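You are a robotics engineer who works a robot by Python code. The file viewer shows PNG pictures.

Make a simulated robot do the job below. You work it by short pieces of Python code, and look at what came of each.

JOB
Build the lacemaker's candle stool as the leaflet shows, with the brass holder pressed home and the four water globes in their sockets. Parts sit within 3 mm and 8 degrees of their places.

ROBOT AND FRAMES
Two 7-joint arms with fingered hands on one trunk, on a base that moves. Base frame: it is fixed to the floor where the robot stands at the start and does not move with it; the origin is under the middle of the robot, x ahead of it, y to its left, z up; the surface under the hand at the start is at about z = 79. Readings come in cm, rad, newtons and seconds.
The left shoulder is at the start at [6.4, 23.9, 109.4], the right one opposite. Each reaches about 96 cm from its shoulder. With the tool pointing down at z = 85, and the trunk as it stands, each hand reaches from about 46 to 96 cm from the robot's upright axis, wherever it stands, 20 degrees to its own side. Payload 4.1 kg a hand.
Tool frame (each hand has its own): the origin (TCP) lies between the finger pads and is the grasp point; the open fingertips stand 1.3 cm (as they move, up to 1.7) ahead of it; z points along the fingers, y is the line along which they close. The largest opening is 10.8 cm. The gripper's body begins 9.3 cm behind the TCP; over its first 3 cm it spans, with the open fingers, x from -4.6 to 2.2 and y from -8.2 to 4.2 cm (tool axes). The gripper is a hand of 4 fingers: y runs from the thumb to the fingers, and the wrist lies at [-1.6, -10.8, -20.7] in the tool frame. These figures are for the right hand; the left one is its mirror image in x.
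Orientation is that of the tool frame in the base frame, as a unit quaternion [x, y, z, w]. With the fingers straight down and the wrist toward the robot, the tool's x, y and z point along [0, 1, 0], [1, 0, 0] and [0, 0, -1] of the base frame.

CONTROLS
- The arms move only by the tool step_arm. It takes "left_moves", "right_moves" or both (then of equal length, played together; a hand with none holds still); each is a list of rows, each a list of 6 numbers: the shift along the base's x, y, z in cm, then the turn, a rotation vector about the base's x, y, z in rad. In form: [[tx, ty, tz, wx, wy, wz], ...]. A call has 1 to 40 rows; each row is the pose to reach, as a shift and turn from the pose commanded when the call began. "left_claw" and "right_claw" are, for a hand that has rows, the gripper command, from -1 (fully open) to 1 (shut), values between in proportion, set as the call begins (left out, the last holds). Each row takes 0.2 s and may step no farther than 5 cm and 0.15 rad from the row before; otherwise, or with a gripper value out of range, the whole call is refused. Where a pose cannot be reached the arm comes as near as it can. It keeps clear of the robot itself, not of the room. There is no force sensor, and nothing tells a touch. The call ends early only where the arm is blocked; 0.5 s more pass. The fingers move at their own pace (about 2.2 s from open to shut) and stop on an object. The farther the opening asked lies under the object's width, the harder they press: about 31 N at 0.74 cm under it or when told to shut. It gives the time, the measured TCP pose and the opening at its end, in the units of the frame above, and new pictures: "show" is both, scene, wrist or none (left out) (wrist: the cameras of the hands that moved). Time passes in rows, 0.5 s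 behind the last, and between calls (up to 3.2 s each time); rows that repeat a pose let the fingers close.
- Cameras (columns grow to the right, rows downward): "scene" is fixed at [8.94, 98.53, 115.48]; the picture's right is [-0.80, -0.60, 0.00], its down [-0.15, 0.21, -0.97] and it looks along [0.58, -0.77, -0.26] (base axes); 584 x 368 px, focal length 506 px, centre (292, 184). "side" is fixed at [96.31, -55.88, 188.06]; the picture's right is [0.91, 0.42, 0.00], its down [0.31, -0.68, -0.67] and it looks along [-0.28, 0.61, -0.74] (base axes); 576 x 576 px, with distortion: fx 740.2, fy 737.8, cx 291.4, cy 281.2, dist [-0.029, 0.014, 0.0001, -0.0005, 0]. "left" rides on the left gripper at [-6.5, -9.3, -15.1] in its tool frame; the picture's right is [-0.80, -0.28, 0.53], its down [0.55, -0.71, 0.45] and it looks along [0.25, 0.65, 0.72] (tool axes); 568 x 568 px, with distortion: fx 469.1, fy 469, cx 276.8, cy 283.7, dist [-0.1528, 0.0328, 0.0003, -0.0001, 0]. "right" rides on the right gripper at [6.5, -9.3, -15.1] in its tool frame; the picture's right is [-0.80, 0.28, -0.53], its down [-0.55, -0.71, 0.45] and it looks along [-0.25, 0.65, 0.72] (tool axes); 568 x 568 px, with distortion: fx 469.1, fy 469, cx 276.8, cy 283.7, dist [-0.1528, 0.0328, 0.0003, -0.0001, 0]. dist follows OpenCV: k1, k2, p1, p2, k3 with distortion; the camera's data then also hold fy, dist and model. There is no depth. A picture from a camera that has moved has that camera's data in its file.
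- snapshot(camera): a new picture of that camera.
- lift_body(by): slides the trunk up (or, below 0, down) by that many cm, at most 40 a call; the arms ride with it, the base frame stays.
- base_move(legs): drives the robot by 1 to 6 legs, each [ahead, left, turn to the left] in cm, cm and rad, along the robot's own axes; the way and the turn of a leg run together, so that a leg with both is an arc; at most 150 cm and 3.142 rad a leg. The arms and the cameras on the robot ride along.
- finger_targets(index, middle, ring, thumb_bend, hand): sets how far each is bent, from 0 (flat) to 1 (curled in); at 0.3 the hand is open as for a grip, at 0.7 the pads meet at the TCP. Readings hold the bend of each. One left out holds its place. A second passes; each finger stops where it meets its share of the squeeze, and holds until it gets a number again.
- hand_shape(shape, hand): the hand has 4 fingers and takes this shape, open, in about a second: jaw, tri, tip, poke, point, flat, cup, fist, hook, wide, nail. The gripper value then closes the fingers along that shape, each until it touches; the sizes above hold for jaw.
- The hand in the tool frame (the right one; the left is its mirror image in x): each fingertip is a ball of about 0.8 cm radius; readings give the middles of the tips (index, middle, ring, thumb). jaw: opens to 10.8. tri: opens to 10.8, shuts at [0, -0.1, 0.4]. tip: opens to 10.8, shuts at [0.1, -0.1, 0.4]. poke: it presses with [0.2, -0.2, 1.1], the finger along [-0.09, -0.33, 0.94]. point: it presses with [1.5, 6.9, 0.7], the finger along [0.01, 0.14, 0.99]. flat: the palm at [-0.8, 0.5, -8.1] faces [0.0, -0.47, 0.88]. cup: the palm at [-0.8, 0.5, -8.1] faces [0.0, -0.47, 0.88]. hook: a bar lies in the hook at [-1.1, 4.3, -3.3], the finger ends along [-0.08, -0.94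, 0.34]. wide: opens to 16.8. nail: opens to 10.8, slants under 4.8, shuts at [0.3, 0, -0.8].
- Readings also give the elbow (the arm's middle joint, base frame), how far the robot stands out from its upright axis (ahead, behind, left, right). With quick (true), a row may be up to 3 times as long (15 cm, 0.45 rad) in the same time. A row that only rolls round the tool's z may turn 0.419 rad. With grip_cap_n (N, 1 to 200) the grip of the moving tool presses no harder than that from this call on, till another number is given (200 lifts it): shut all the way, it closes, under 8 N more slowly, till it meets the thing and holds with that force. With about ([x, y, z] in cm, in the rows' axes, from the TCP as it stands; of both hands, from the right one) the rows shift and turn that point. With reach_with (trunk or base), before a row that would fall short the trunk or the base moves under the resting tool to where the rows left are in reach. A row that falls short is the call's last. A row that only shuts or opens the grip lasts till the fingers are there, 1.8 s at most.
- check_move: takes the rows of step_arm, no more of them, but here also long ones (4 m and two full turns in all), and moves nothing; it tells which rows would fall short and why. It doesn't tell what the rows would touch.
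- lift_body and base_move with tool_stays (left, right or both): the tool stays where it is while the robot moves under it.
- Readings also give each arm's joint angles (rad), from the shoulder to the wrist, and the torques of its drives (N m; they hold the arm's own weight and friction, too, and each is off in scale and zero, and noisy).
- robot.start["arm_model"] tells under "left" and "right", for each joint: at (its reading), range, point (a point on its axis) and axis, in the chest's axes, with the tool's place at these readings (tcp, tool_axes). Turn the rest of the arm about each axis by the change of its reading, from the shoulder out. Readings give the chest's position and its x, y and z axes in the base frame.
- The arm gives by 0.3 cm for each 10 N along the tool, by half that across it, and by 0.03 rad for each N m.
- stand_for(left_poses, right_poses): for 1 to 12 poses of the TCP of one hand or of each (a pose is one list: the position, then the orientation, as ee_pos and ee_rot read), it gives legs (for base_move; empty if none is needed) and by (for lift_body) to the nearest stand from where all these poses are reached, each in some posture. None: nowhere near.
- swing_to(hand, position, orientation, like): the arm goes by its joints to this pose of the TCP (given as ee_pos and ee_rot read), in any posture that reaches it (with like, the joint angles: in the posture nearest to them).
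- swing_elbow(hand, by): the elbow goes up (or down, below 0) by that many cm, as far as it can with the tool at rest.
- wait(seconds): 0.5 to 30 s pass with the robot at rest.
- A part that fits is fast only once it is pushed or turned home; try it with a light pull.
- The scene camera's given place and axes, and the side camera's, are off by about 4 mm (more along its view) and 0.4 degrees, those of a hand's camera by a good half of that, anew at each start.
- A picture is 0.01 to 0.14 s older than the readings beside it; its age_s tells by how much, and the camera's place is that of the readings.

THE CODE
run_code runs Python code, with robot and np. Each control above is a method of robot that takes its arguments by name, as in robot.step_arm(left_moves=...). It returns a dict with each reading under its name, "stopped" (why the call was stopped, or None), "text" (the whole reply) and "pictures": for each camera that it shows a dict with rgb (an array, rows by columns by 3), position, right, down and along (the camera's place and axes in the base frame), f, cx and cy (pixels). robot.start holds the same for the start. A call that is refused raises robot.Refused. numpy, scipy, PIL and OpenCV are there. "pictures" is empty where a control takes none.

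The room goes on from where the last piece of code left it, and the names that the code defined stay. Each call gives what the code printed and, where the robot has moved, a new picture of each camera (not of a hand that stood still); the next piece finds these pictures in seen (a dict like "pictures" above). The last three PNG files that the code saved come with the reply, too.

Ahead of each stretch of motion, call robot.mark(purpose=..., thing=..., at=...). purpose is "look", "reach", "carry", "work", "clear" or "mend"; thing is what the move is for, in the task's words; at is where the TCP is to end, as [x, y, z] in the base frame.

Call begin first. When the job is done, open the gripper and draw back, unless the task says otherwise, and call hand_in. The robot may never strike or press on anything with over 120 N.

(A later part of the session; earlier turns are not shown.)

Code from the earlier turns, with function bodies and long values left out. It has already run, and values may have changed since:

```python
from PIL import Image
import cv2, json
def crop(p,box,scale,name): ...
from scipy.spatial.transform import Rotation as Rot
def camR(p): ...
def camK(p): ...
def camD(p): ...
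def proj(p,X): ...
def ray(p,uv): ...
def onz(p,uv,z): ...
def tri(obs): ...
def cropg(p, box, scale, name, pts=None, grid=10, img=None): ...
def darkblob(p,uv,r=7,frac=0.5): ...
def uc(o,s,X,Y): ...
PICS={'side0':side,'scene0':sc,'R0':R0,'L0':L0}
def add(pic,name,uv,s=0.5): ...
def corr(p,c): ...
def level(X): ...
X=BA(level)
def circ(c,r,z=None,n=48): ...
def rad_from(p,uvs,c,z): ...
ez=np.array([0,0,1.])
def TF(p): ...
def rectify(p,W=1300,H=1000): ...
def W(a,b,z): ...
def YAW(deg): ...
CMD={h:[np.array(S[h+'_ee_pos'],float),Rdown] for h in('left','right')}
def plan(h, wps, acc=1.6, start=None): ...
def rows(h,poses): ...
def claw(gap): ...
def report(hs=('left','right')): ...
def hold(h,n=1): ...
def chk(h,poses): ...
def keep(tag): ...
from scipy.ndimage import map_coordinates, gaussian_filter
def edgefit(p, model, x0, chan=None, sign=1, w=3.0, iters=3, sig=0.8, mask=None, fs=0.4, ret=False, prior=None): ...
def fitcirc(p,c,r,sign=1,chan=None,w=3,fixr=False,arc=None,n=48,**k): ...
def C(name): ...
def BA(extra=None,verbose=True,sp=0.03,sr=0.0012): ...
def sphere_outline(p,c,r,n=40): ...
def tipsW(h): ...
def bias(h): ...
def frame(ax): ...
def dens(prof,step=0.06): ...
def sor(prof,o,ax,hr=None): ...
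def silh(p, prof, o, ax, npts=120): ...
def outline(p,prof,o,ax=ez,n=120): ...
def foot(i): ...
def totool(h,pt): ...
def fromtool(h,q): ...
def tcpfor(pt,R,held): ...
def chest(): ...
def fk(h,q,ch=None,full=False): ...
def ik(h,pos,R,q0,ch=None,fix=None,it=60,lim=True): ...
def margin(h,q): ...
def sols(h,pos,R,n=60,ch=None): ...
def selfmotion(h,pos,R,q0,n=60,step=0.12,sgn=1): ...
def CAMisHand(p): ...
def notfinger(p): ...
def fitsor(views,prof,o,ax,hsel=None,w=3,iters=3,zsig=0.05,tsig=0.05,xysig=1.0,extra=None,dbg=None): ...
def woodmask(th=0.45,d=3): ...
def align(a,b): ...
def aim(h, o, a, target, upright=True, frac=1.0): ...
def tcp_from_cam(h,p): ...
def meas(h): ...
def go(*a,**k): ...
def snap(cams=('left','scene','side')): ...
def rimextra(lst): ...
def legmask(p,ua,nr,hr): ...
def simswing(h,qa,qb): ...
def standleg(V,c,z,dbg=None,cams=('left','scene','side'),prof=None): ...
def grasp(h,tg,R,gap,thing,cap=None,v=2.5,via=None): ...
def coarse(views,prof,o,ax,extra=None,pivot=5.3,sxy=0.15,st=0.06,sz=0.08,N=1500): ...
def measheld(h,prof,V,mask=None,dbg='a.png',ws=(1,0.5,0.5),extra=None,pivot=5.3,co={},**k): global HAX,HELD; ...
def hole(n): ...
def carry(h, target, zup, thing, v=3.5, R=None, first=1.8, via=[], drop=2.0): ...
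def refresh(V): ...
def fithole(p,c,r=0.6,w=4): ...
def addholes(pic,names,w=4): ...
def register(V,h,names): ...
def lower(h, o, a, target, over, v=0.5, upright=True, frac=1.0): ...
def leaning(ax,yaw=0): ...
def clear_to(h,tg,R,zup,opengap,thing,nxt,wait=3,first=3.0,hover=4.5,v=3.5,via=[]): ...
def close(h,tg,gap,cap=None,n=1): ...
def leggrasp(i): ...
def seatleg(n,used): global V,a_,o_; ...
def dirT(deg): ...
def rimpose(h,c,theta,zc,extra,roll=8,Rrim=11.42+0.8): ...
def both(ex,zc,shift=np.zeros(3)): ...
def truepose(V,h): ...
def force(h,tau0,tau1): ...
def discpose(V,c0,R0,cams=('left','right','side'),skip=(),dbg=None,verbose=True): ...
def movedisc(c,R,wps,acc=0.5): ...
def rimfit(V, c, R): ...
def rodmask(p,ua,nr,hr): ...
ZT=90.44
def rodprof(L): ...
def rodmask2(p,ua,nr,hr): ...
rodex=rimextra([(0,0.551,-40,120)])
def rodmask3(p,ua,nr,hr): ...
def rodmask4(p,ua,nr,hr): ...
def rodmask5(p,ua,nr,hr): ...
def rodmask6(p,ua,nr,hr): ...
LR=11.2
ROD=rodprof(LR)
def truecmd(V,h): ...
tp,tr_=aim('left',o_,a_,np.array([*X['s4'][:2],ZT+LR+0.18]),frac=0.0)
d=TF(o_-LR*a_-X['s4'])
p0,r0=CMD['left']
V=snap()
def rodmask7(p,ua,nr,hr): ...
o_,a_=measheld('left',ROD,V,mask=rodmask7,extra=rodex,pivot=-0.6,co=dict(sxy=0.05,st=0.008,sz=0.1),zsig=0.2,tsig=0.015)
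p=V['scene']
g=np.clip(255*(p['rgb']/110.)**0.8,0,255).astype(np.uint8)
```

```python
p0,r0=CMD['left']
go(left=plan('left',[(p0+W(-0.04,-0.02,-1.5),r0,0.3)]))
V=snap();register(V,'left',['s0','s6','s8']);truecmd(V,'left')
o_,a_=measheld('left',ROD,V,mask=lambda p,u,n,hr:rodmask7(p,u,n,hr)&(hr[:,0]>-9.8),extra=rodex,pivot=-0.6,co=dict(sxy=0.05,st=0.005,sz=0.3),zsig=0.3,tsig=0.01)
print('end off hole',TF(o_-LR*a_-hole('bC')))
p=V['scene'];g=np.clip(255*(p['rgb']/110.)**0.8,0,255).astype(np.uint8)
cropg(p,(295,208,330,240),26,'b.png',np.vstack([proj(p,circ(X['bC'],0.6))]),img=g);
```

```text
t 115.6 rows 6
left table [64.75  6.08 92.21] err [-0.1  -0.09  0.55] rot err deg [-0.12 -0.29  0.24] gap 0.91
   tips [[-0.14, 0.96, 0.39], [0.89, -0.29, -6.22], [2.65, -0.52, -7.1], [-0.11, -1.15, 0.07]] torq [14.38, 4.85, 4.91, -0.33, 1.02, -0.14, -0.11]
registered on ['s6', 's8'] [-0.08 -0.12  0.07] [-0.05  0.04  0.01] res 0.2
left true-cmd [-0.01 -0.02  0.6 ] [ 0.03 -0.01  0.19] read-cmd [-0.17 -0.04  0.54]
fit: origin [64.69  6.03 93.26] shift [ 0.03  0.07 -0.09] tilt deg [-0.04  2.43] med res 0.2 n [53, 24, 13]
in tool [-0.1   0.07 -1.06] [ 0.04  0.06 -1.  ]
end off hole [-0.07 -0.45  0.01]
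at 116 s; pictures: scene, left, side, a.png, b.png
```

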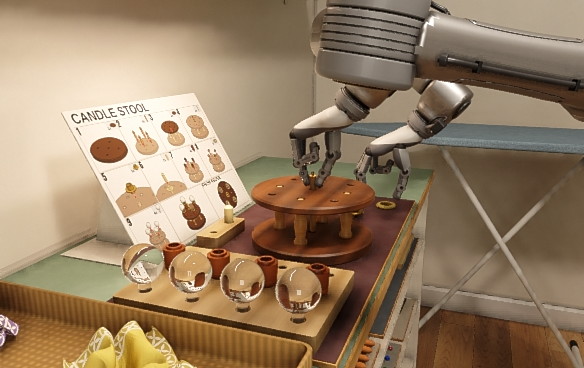

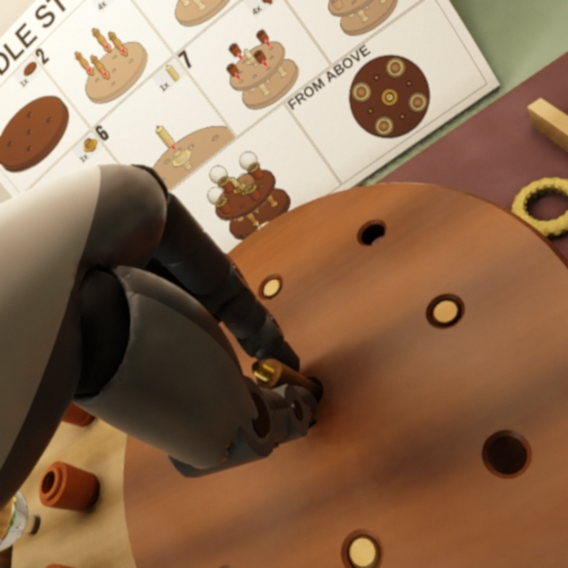

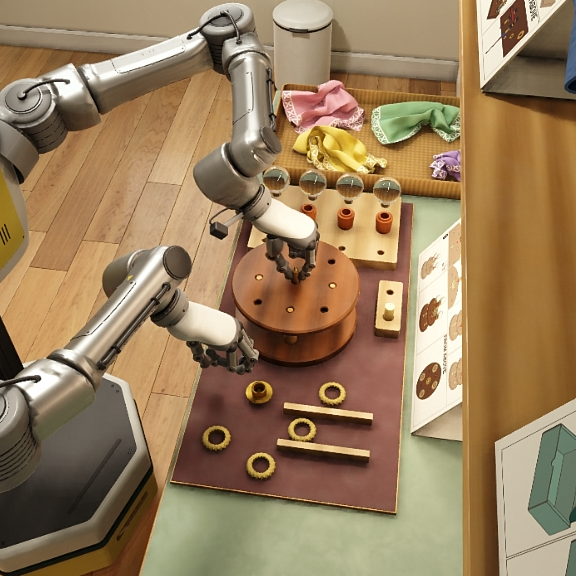

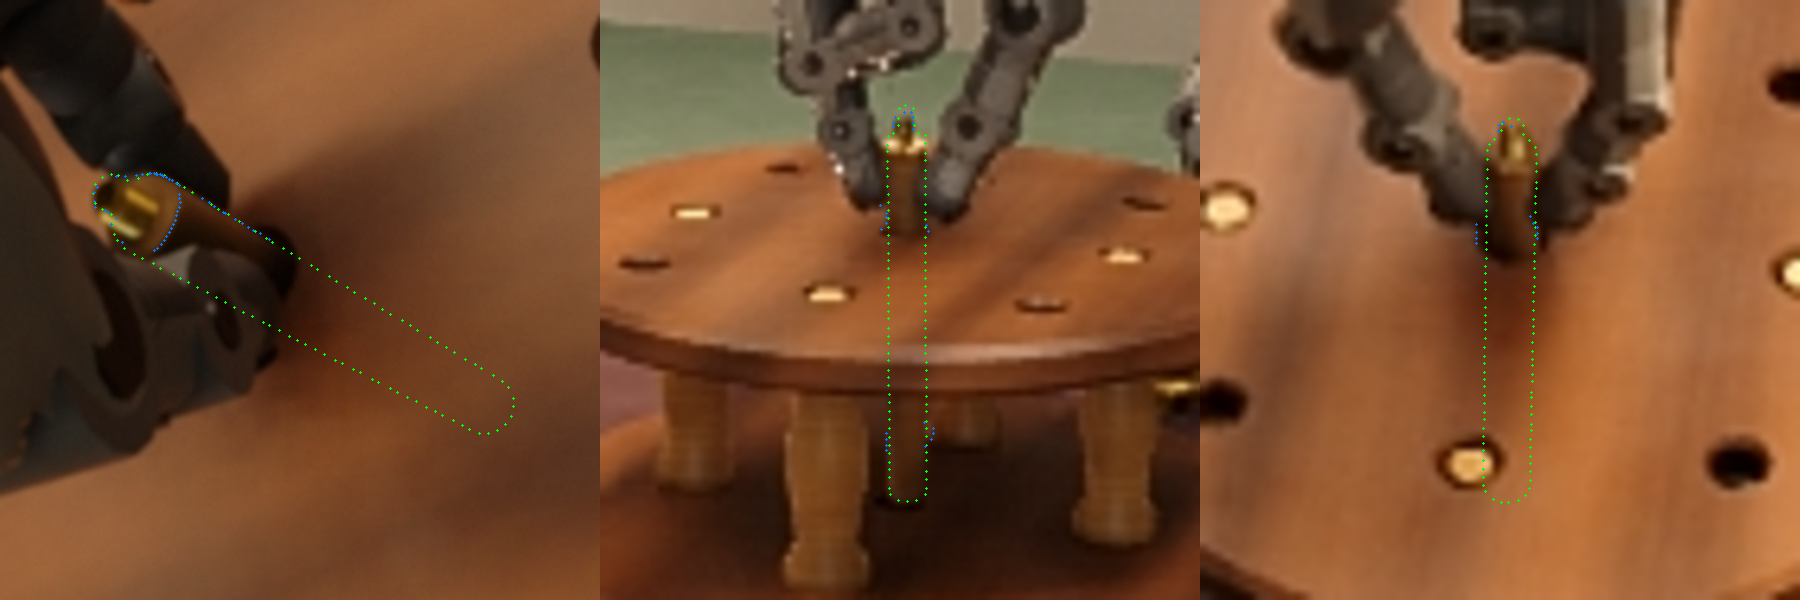

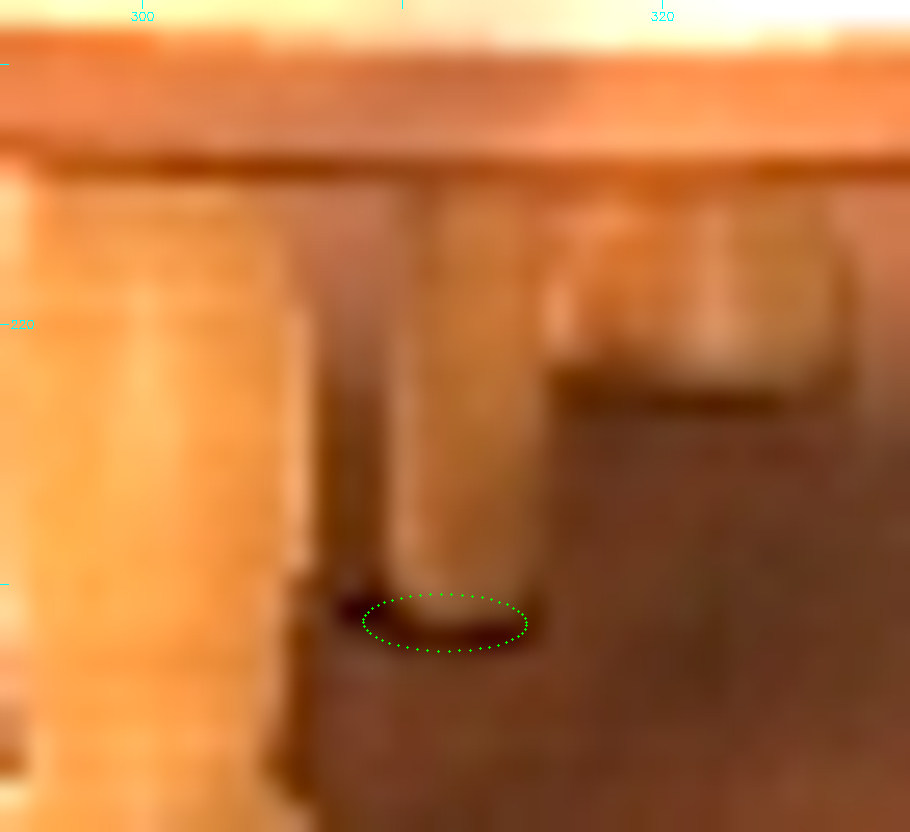

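```python
Vpress=V
robot.mark(purpose='mend',thing='centre rod',at=[float(x) for x in CMD['left'][0]])
p0,r0=CMD['left']
go(left=plan('left',[(p0+[0,0,0.85],r0,0.4)]))
V=snap();register(V,'left',['s0','s6','s8']);truecmd(V,'left')
def rodmask8(p,ua,nr,hr):
    if CAMisHand(p): return ((hr[:,0]>-0.01)&(ua[:,1]<383))|((hr[:,0]>-2.9)&(hr[:,0]<0)&(nr[:,1]<0))
    return ((hr[:,0]<-8.6)|(hr[:,0]>0.1)) if p['f']<600 else (hr[:,0]>0.3)
o_,a_=measheld('left',ROD,V,mask=rodmask8,extra=rodex,pivot=-0.6,co=dict(sxy=0.05,st=0.015,sz=0.15),zsig=0.3,tsig=0.05)
print('end off hole',TF(o_-LR*a_-hole('bC')),'at top hole',TF(o_-(o_[2]-89.8)*a_-X['s4']))
p=V['scene'];g=np.clip(255*(p['rgb']/110.)**0.8,0,255).astype(np.uint8)
cropg(p,(295,208,330,240),26,'b.png',np.vstack([proj(p,circ(X['bC'],0.6)),outline(p,ROD,o_,a_,200)]),img=g);
p=V['left'];g=np.clip(255*(p['rgb']/130.)**0.6,0,255).astype(np.uint8)
cropg(p,(240,345,350,430),12,'c.png',np.vstack([proj(p,circ(X['s4'],0.6)),outline(p,ROD,o_,a_,200)]),img=g);
```

```text
t 116.6 rows 3
left table [64.79  6.17 92.49] err [-0.07 -0.01 -0.02] rot err deg [-0.   -0.06  0.24] gap 0.89
   tips [[-0.14, 0.96, 0.39], [0.89, -0.29, -6.22], [2.65, -0.52, -7.1], [-0.11, -1.15, 0.07]] torq [21.11, 8.24, 9.41, -0.95, 0.12, -0.06, -0.02]
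registered on ['s6', 's8'] [-0.01 -0.14  0.07] [-0.04  0.02  0.03] res 0.4
left true-cmd [ 0.01 -0.03  0.02] [0.04 0.07 0.15] read-cmd [-0.15  0.03 -0.02]
fit: origin [64.74  6.05 93.34] shift [-0.03 -0.02  0.09] tilt deg [-0.26  2.06] med res 0.19 n [56, 38, 6]
in tool [-0.16  0.08 -0.84] [ 0.04  0.05 -1.  ]
end off hole [ 0.02 -0.37  0.08] at top hole [-0.01 -0.06 -0.55]
at 117 s; pictures: scene, left, side, a.png, b.png, c.png
```

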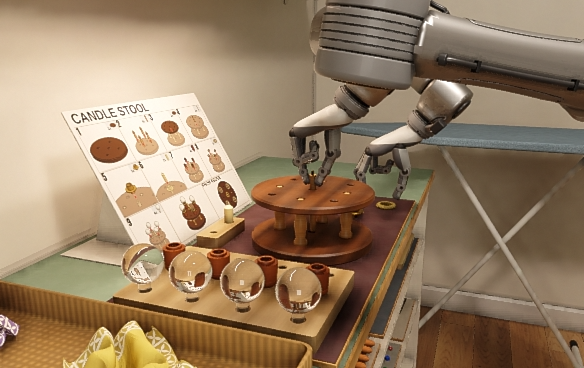

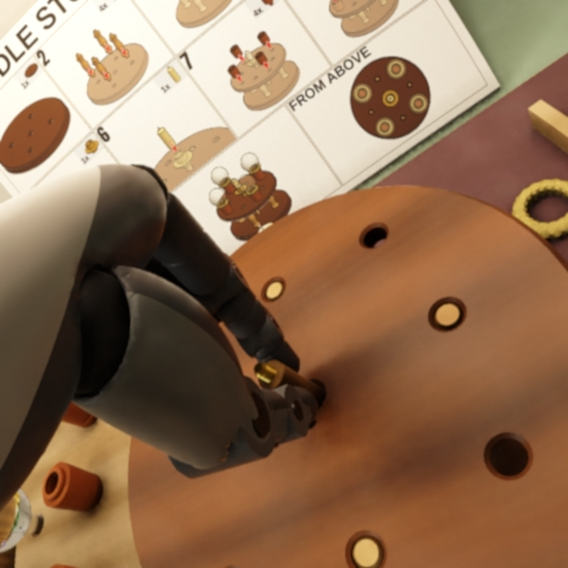

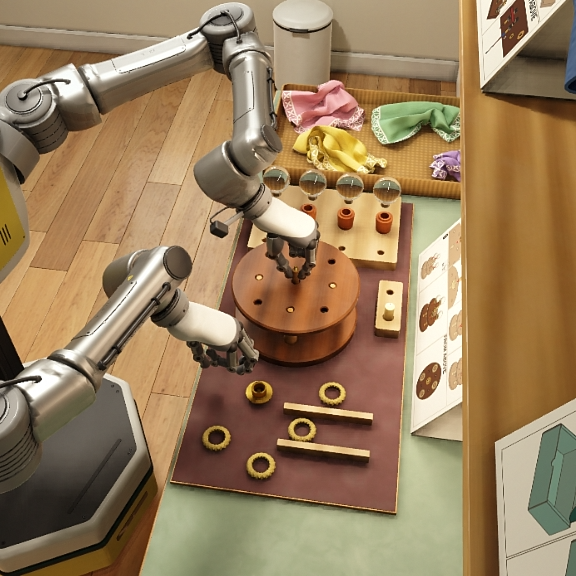

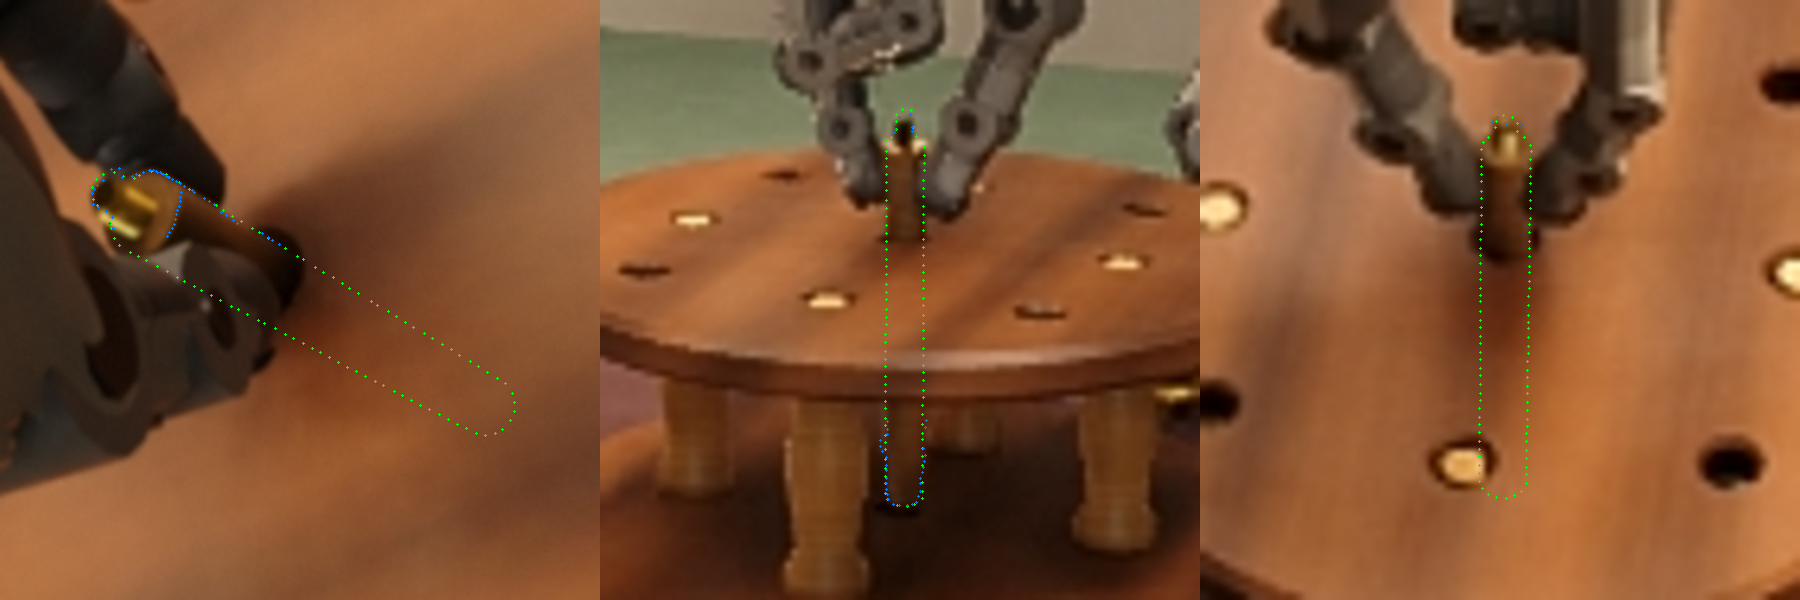

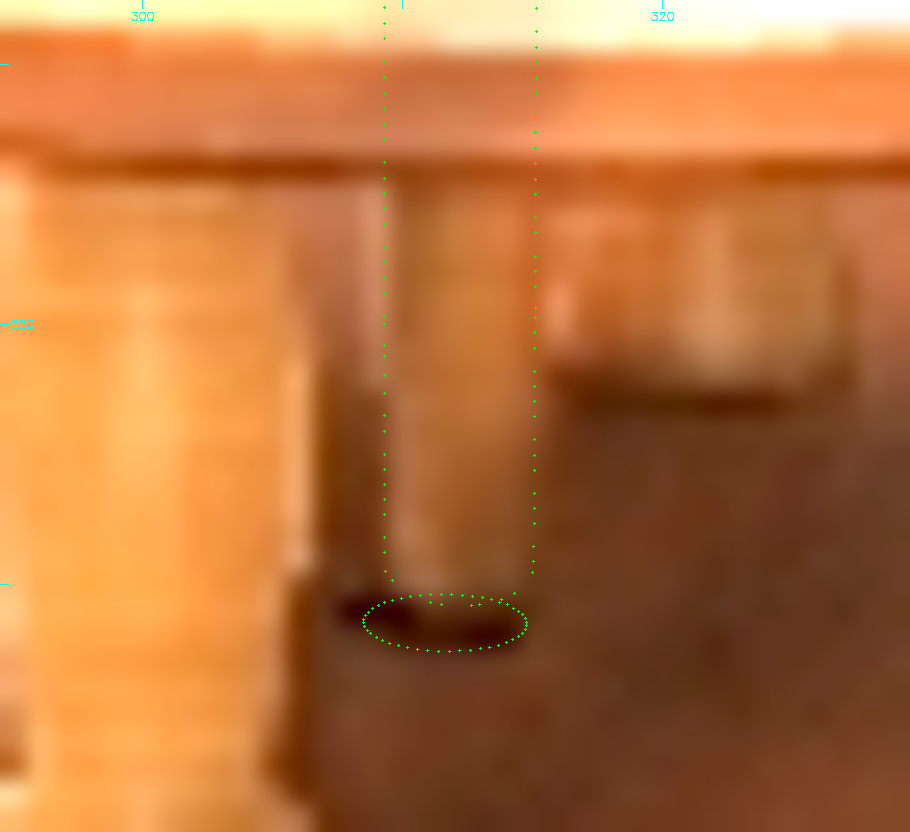

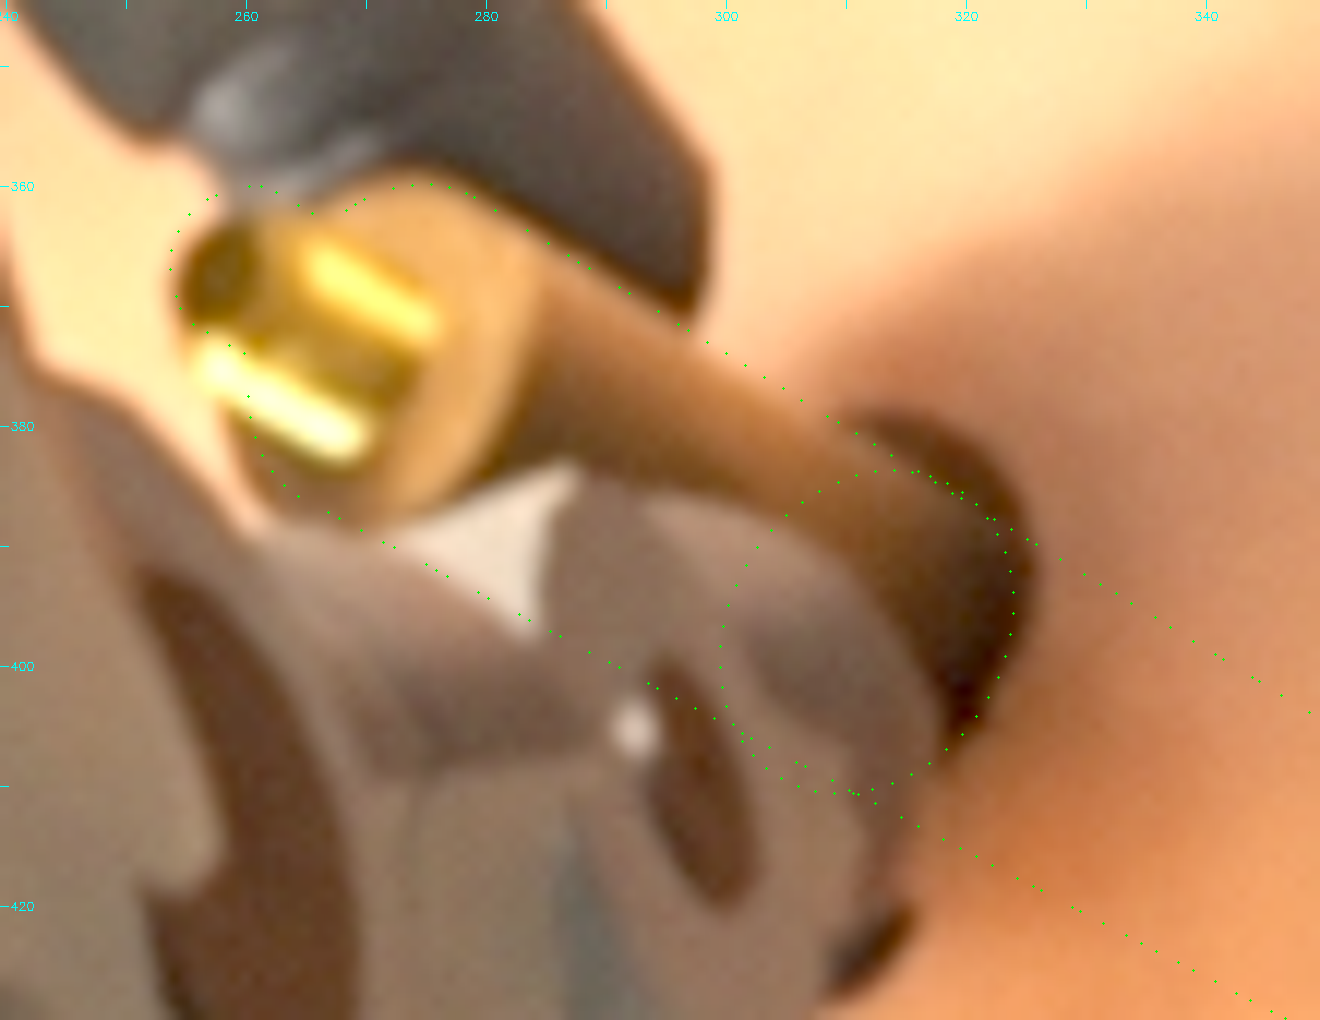

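```python
def aim2(h,V,o,a,target,frac=1.0):
    # from the part's pose in the hand; the arm settles on its command
    p,R=truepose(V,h);held=R.inv().apply(o-p);ax=R.inv().apply(a)
    dR=align(CMD[h][1].apply(ax),ez);Rn=Rot.from_rotvec(dR.as_rotvec()*frac)*CMD[h][1]
    return np.array(target)-Rn.apply(held),Rn
tp,tr_=aim2('left',V,o_,a_,W(64.78,5.99,o_[2]+0.12));print(TF(tp-CMD['left'][0]))
go(left=plan('left',[(tp,tr_,0.4)]),quiet=True)
def rodlook():
    global V,o_,a_
    V=snap();register(V,'left',['s0','s6','s8']);truecmd(V,'left')
    o_,a_=measheld('left',ROD,V,mask=rodmask8,extra=rodex,pivot=-0.6,co=dict(sxy=0.05,st=0.015,sz=0.15),zsig=0.3,tsig=0.05,dbg=None)
    print('end off hole',TF(o_-LR*a_-hole('bC')),'at top hole',TF(o_-(o_[2]-89.8)*a_-X['s4']))
    p=V['scene'];g=np.clip(255*(p['rgb']/110.)**0.8,0,255).astype(np.uint8)
    a=cropg(p,(298,210,326,240),24,None,np.vstack([proj(p,circ(X['bC'],0.6)),outline(p,ROD,o_,a_,200)]),img=g)
    p=V['left'];g=np.clip(255*(p['rgb']/130.)**0.6,0,255).astype(np.uint8)
    b=cropg(p,(240,345,340,425),9,None,np.vstack([proj(p,circ(X['s4'],0.6)),outline(p,ROD,o_,a_,200)]),img=g)
    Image.fromarray(np.hstack([a,b])).save('a.png')
rodlook()
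```

```text
[ 0.04 -0.05  0.14]
registered on ['s6', 's8'] [-0.1  -0.06  0.03] [-0.03  0.05  0.01] res 0.3
left true-cmd [-0.01  0.02  0.02] [-0.15  0.37  0.18] read-cmd [-0.11 -0.04 -0.06]
fit: origin [64.77  6.02 93.51] shift [-0.11 -0.05  0.17] tilt deg [0.39 0.7 ] med res 0.18 n [52, 36, 8]
in tool [-0.02  0.01 -0.92] [ 0.05  0.05 -1.  ]
end off hole [-0.09 -0.13  0.25] at top hole [-0.02 -0.   -0.55]
at 118 s; pictures: scene, side, a.png
```

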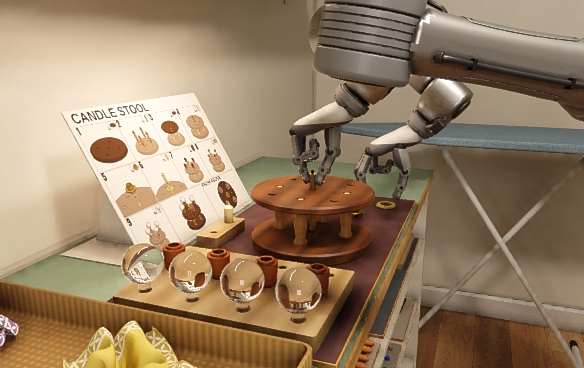

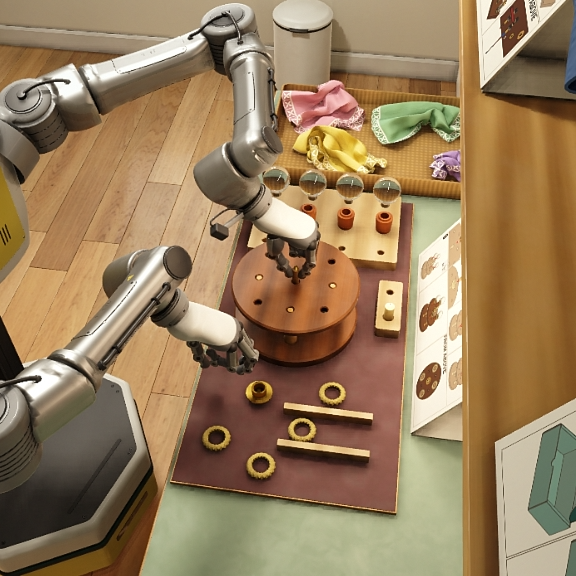

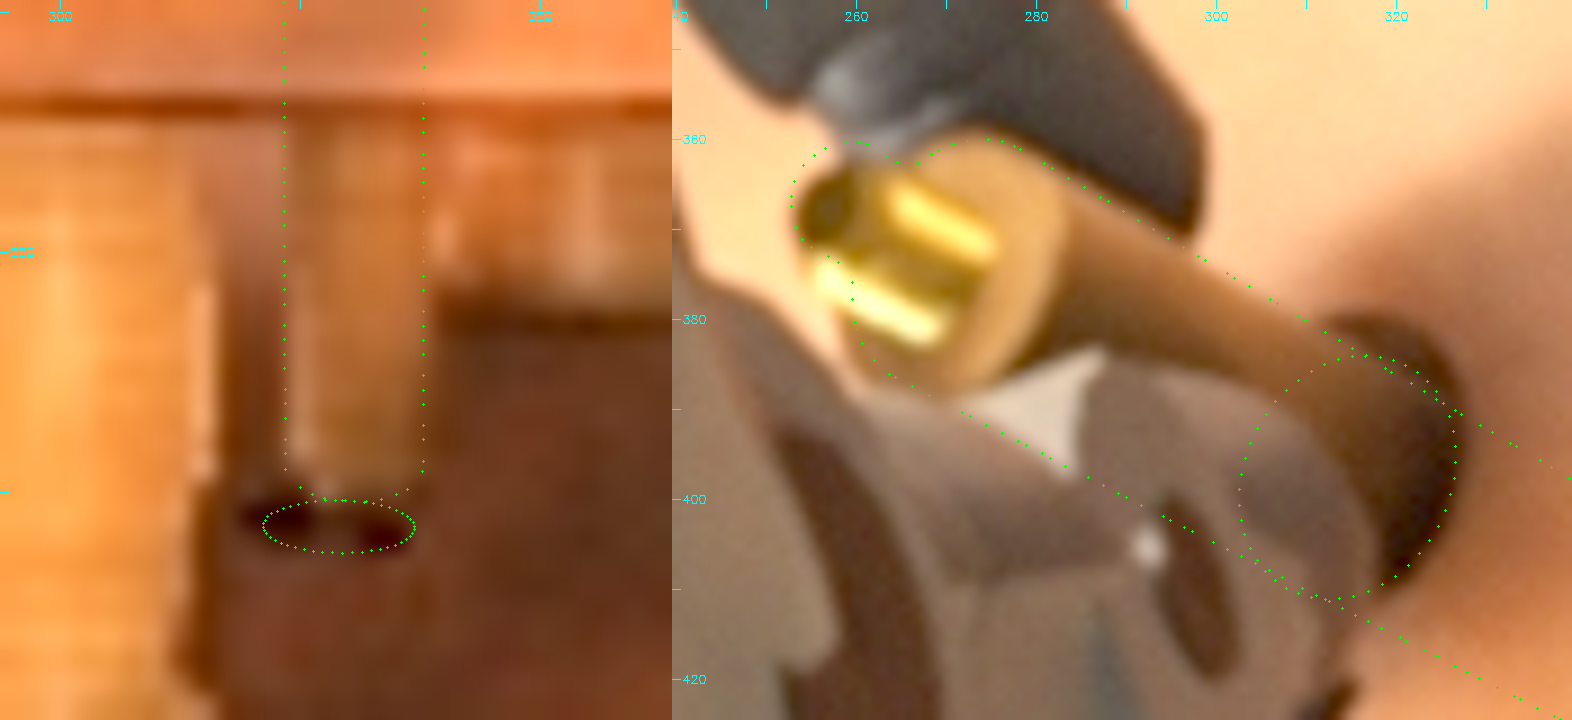

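```python
def pivot_end(d1,d2,dz=0):
    piv=np.array([*X['s4'][:2],89.8]);dR=align(-ez,(W(d1,d2,-7.6))/np.linalg.norm([d1,d2,7.6]))
    p0,r0=CMD['left'];return piv+dR.apply(p0-piv)+[0,0,dz],dR*r0
tp,tr_=pivot_end(0.18,0.18,-0.05)
go(left=plan('left',[(tp,tr_,0.4)]),quiet=True);rodlook()
```

```text
registered on ['s6', 's8'] [-0.02 -0.03  0.08] [0.01 0.03 0.03] res 0.6
left true-cmd [ 0.05 -0.01  0.06] [-0.21  0.41  0.13] read-cmd [-0.03 -0.03  0.09]
fit: origin [64.73  5.89 93.53] shift [-0.05 -0.04  0.11] tilt deg [-0.22 -1.3 ] med res 0.29 n [53, 32, 6]
in tool [-0.09 -0.02 -0.84] [ 0.03  0.07 -1.  ]
end off hole [-0.    0.13  0.27] at top hole [-0.02 -0.01 -0.55]
at 119 s; pictures: scene, side, a.png
```

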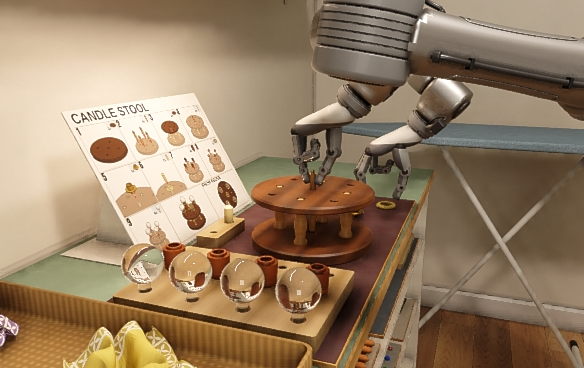

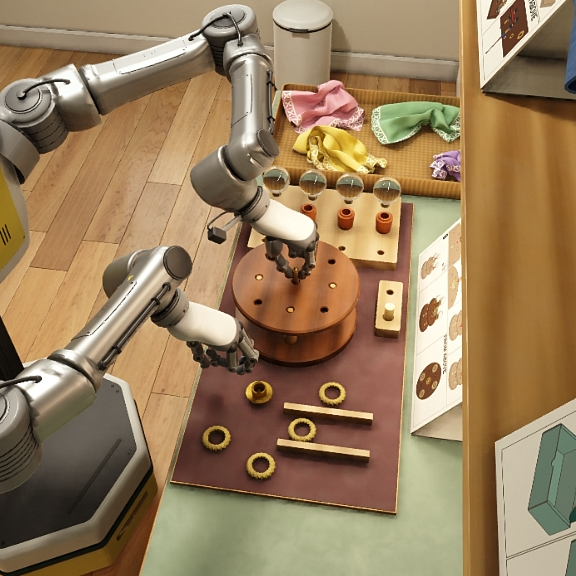

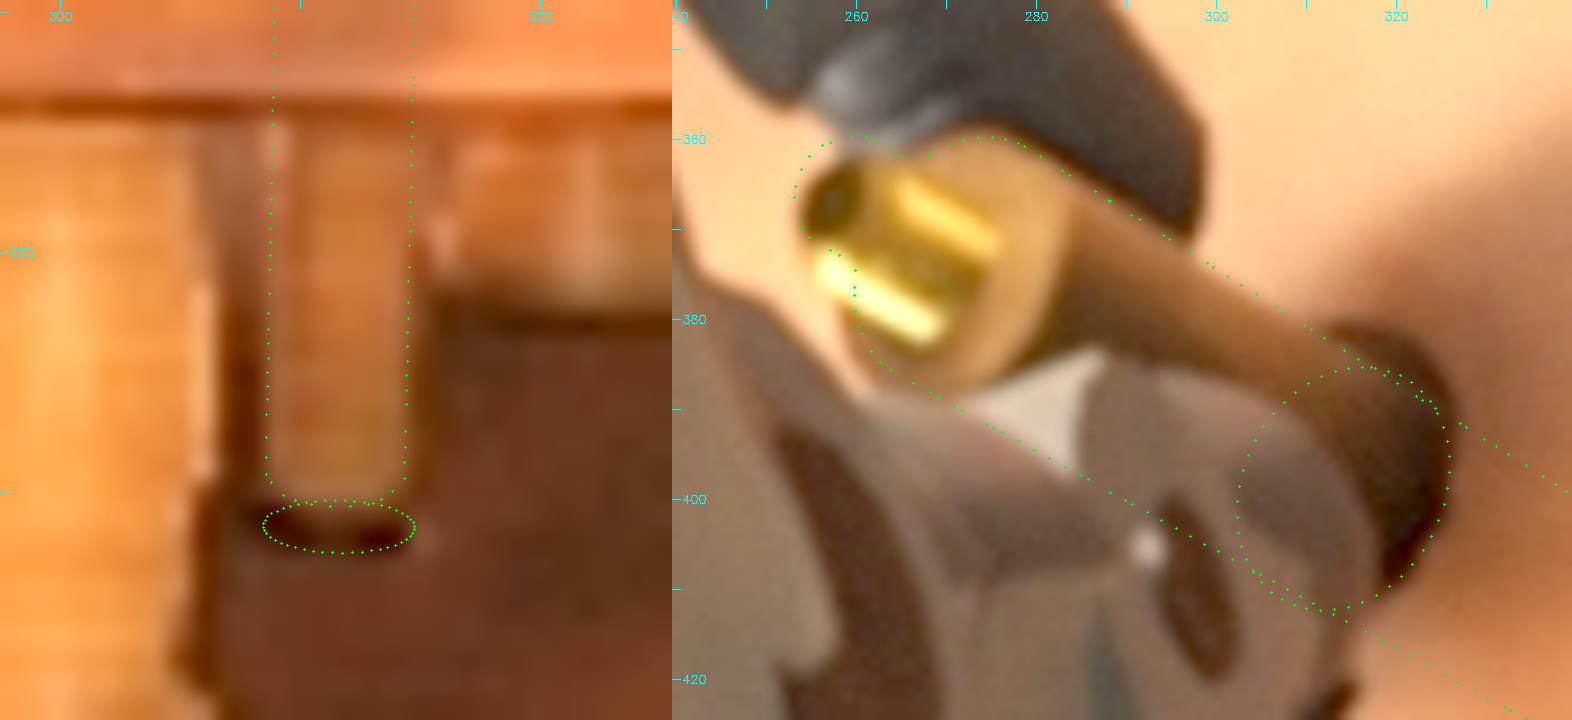

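```python
robot.mark(purpose='carry',thing='centre rod',at=[float(x) for x in CMD['left'][0]-[0,0,0.85]])
tp,tr_=pivot_end(0.05,-0.04,0)
go(left=plan('left',[(tp-[0,0,0.1],tr_,0.2,0.05),(tp-[0,0,0.85],tr_,0.2)]));rodlook()
```

```text
t 120.1 rows 6
left table [64.83  6.13 91.83] err [0.01 0.07 0.07] rot err deg [0.25 0.02 0.17] gap 0.89
   tips [[-0.14, 0.96, 0.39], [0.89, -0.29, -6.22], [2.65, -0.52, -7.1], [-0.11, -1.15, 0.07]] torq [18.01, 6.16, 7.49, -0.33, 0.48, 0.03, -0.04]
registered on ['s6', 's8'] [ 0.08 -0.06  0.09] [ 0.   -0.03  0.01] res 0.5
left true-cmd [0.04 0.01 0.18] [0.28 0.21 0.19] read-cmd [-0.04  0.08  0.27]
fit: origin [64.78  5.98 92.7 ] shift [ 0.05  0.02 -0.  ] tilt deg [-2.63 -0.87] med res 0.13 n [57, 28, 6]
in tool [-0.13  0.06 -0.68] [ 0.05  0.03 -1.  ]
end off hole [ 0.52  0.14 -0.55] at top hole [ 0.15  0.04 -0.55]
at 120 s; pictures: scene, left, side, a.png
```

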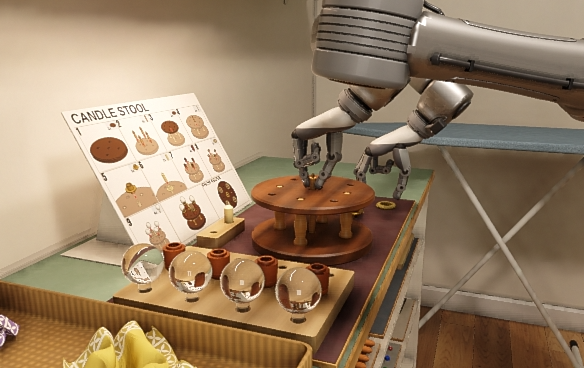

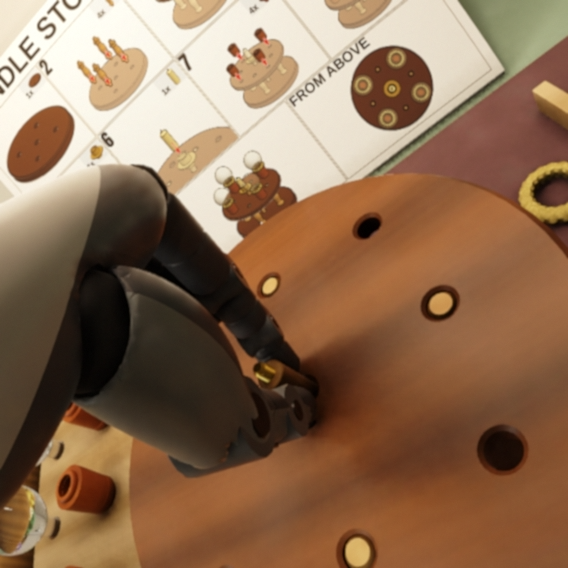

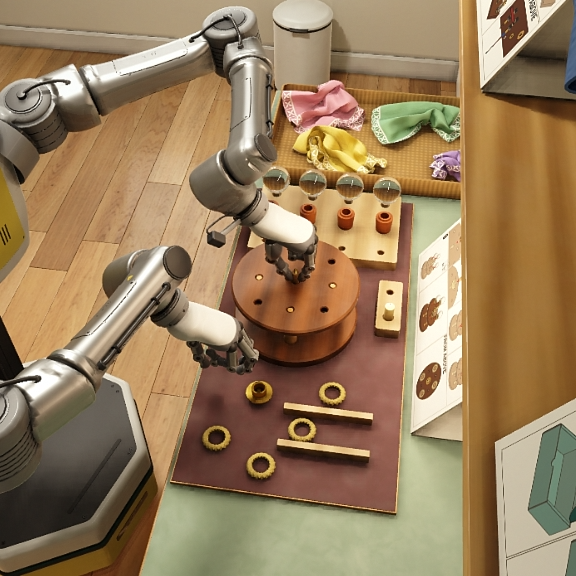

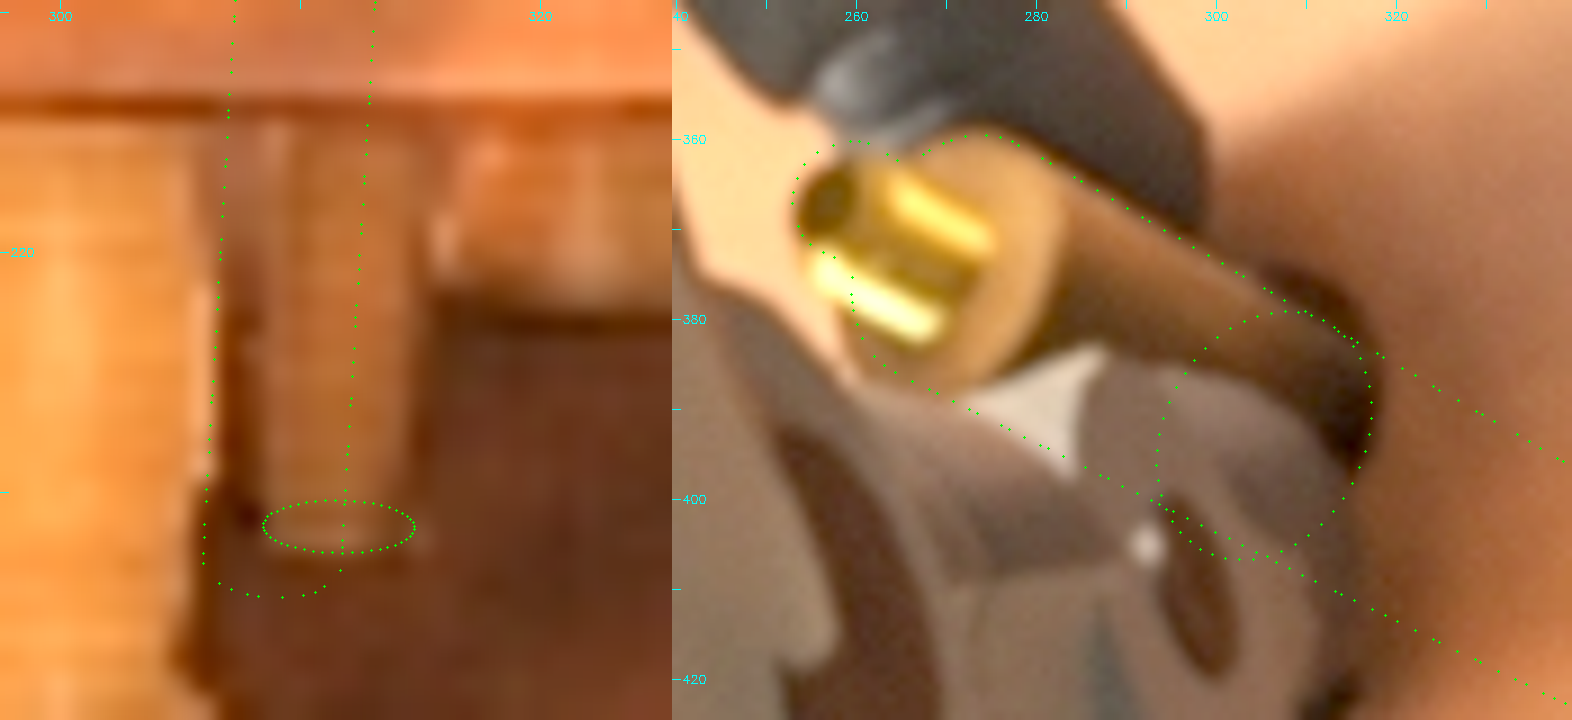

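```python
p0,r0=CMD['left']
robot.mark(purpose='clear',thing='centre rod',at=[float(x) for x in p0+[0,0,4.5]])
go(left=hold('left',3)+plan('left',[(p0+[0,0,4.5],r0,1.6)]),lgap=3.8,quiet=True)
V=snap(('left','right','scene','side'));register(V,'left',['s0','s6','s8']);register(V,'right',['s6'])
Vrod=V
m=lambda p,ua,nr,hr: hr[:,0]>-1.2
views=[(V['left'],m,1),(V['scene'],m,0.6),(V['side'],m,0.5)]
o,a=coarse(views,ROD,W(64.77,5.99,92.0),ez,rimextra([(0,0.551,-90,90)]),pivot=0,sxy=0.04,st=0.001,sz=0.35)
oS,aS=fitsor(views,ROD,o,a,w=2,zsig=0.2,tsig=0.003,extra=rimextra([(0,0.551,-90,90)]))
ims=[]
for cam,s in(('left',8),('scene',22),('side',22)):
    p=V[cam];u=proj(p,oS)[0].astype(int);hw=int(300/s)
    ims.append(cv2.resize(cropg(p,(u[0]-hw,u[1]-hw,u[0]+hw,u[1]+hw),s,None,outline(p,ROD,oS,aS,500),grid=0),(600,600)))
Image.fromarray(np.hstack(ims)).save('a.png')
```

```text
registered on ['s6', 's8'] [-0.05 -0.03  0.09] [-0.01  0.05  0.01] res 0.4
registered on ['s6'] [-0.01 -0.07 -0.03] [-0.03  0.01 -0.01] res 0.2
fit: origin [64.77  5.96 91.65] shift [ 0.02 -0.01 -0.03] tilt deg [ 0.19 -0.1 ] med res 0.31 n [64, 27, 27]
at 123 s; pictures: scene, left, side, a.png
```

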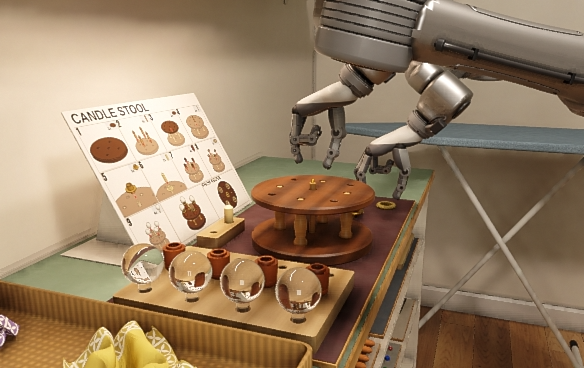

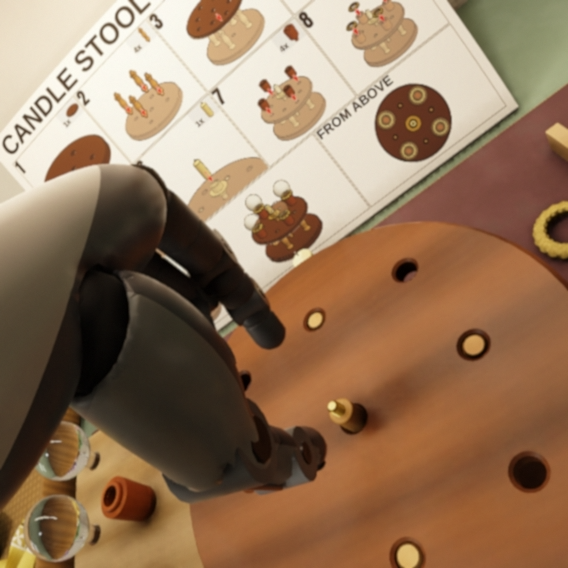

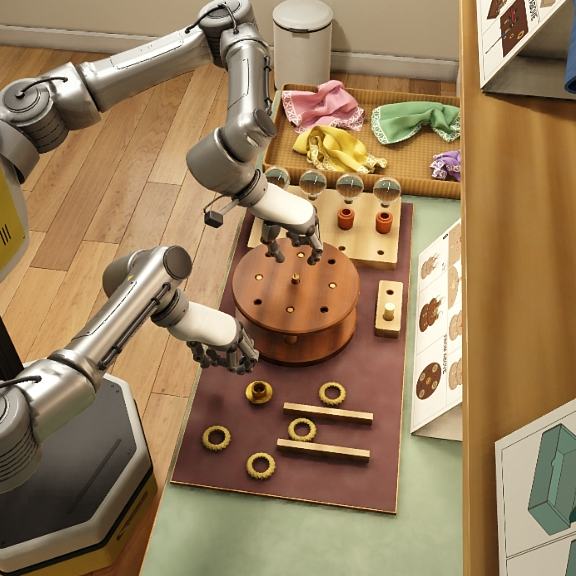

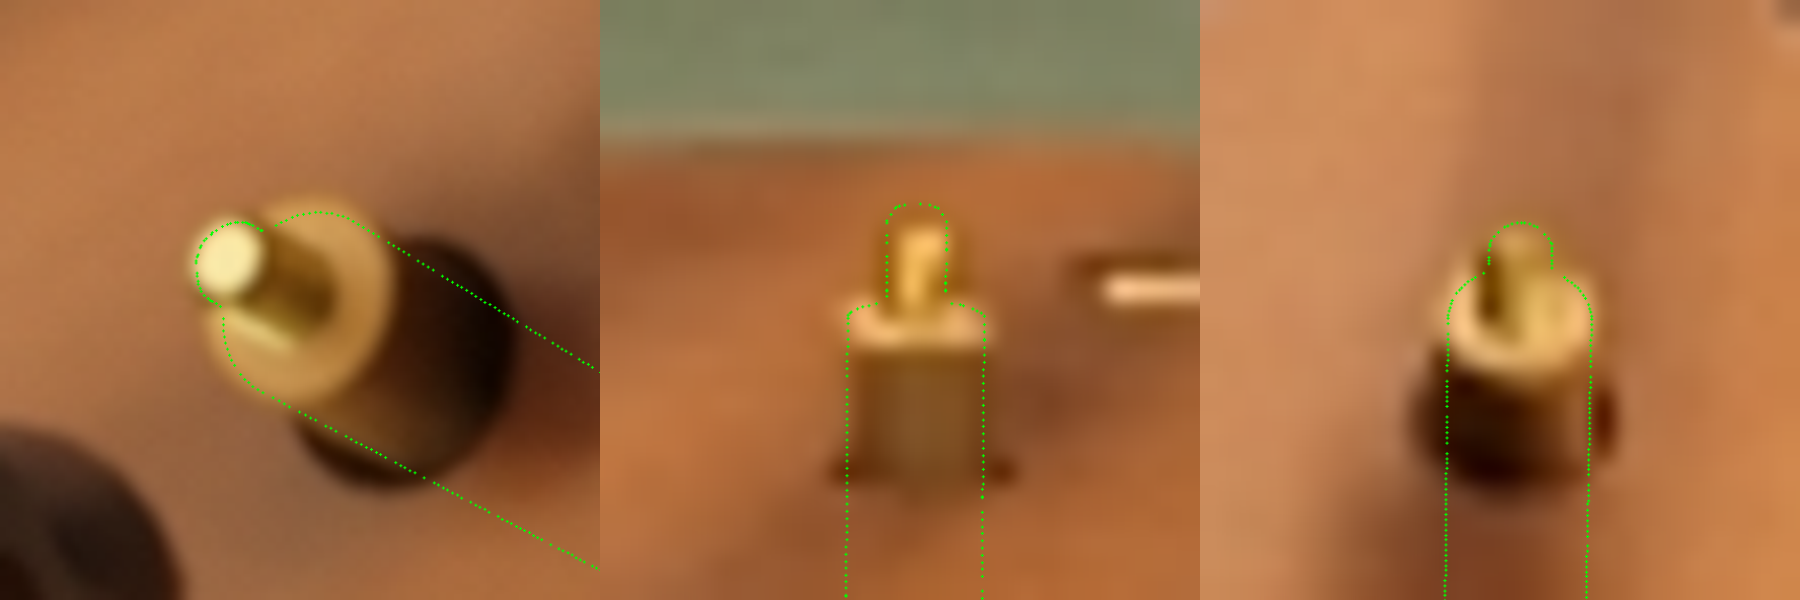

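```python
HOL=[(0,0.85),(1.0,0.85),(1.0,2.3),(1.15,2.37),(1.3,2.3),(1.3,1.22),(2.7,1.22)]
ZM=79.82
holex=rimextra([(2.7,1.22,-180,180),(2.7,0.95,-180,180)])
c0=onz(V['side'],(258.7,392.6),81.0)[0];c0[2]=ZM;print(TF(c0))
def darkmask(th=0.5):
    def m(p,ua,nr,hr):
        if not CAMisHand(p): return np.ones(len(ua),bool)
        sat=notfinger(p);a=map_coordinates(sat,(ua-nr*2.5).T[::-1],order=1,mode='nearest');return a>th
    return m
views=[(V['right'],darkmask(0.6),1),(V['side'],None,0.7)]
o,a=coarse(views,HOL,c0,ez,holex,pivot=0,sxy=0.2,st=0.0005,sz=0.05)
oH,aH=fitsor(views,HOL,o,a,w=2,zsig=0.05,tsig=0.003,extra=holex,dbg='a.png')
CAN=[(-5.1,0.88),(0,0.88)]
cl=[k for k in PICS if k.startswith('L') and k[1:].isdigit() and np.linalg.norm(TF(tcp_from_cam('left',PICS[k])[0])[:2]-[82,13.2])<1];print(cl)
canex=rimextra([(0,0.881,-90,90)])
m=lambda p,ua,nr,hr: hr[:,0]>-2.8
views=[(C(cl[0]),m,0.7),(C(cl[-1]),m,0.7),(C(cl[3]),m,0.7),(V['scene'],m,0.6),(V['side'],m,0.6)]
oC,aC=fitsor(views,CAN,X['cantop'],ez,w=4,zsig=0.2,tsig=0.01,extra=canex)
ims=[]
for p,s in((C(cl[-1]),6),(V['scene'],18),(V['side'],18)):
    u=proj(p,oC-[0,0,1.5])[0].astype(int);hw=int(300/s)
    ims.append(cv2.resize(cropg(p,(u[0]-hw,u[1]-hw,u[0]+hw,u[1]+hw),s,None,outline(p,CAN,oC,aC,100),grid=0),(600,600)))
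Image.fromarray(np.hstack(ims)).save('b.png')
```

```text
[ 61.08 -12.2   79.82]
fit: origin [ 61.11 -12.24  80.16] shift [-0.03 -0.05  0.16] tilt deg [-3.03  0.04] med res 0.28 n [65, 137]
['L34', 'L35', 'L39', 'L41', 'L42', 'L43', 'L44']
fit: origin [81.96  7.02 85.25] shift [ 0.04  0.02 -0.07] tilt deg [-1.72  0.59] med res 0.27 n [101, 100, 108, 71, 72]
at 123 s; pictures: a.png, b.png
```

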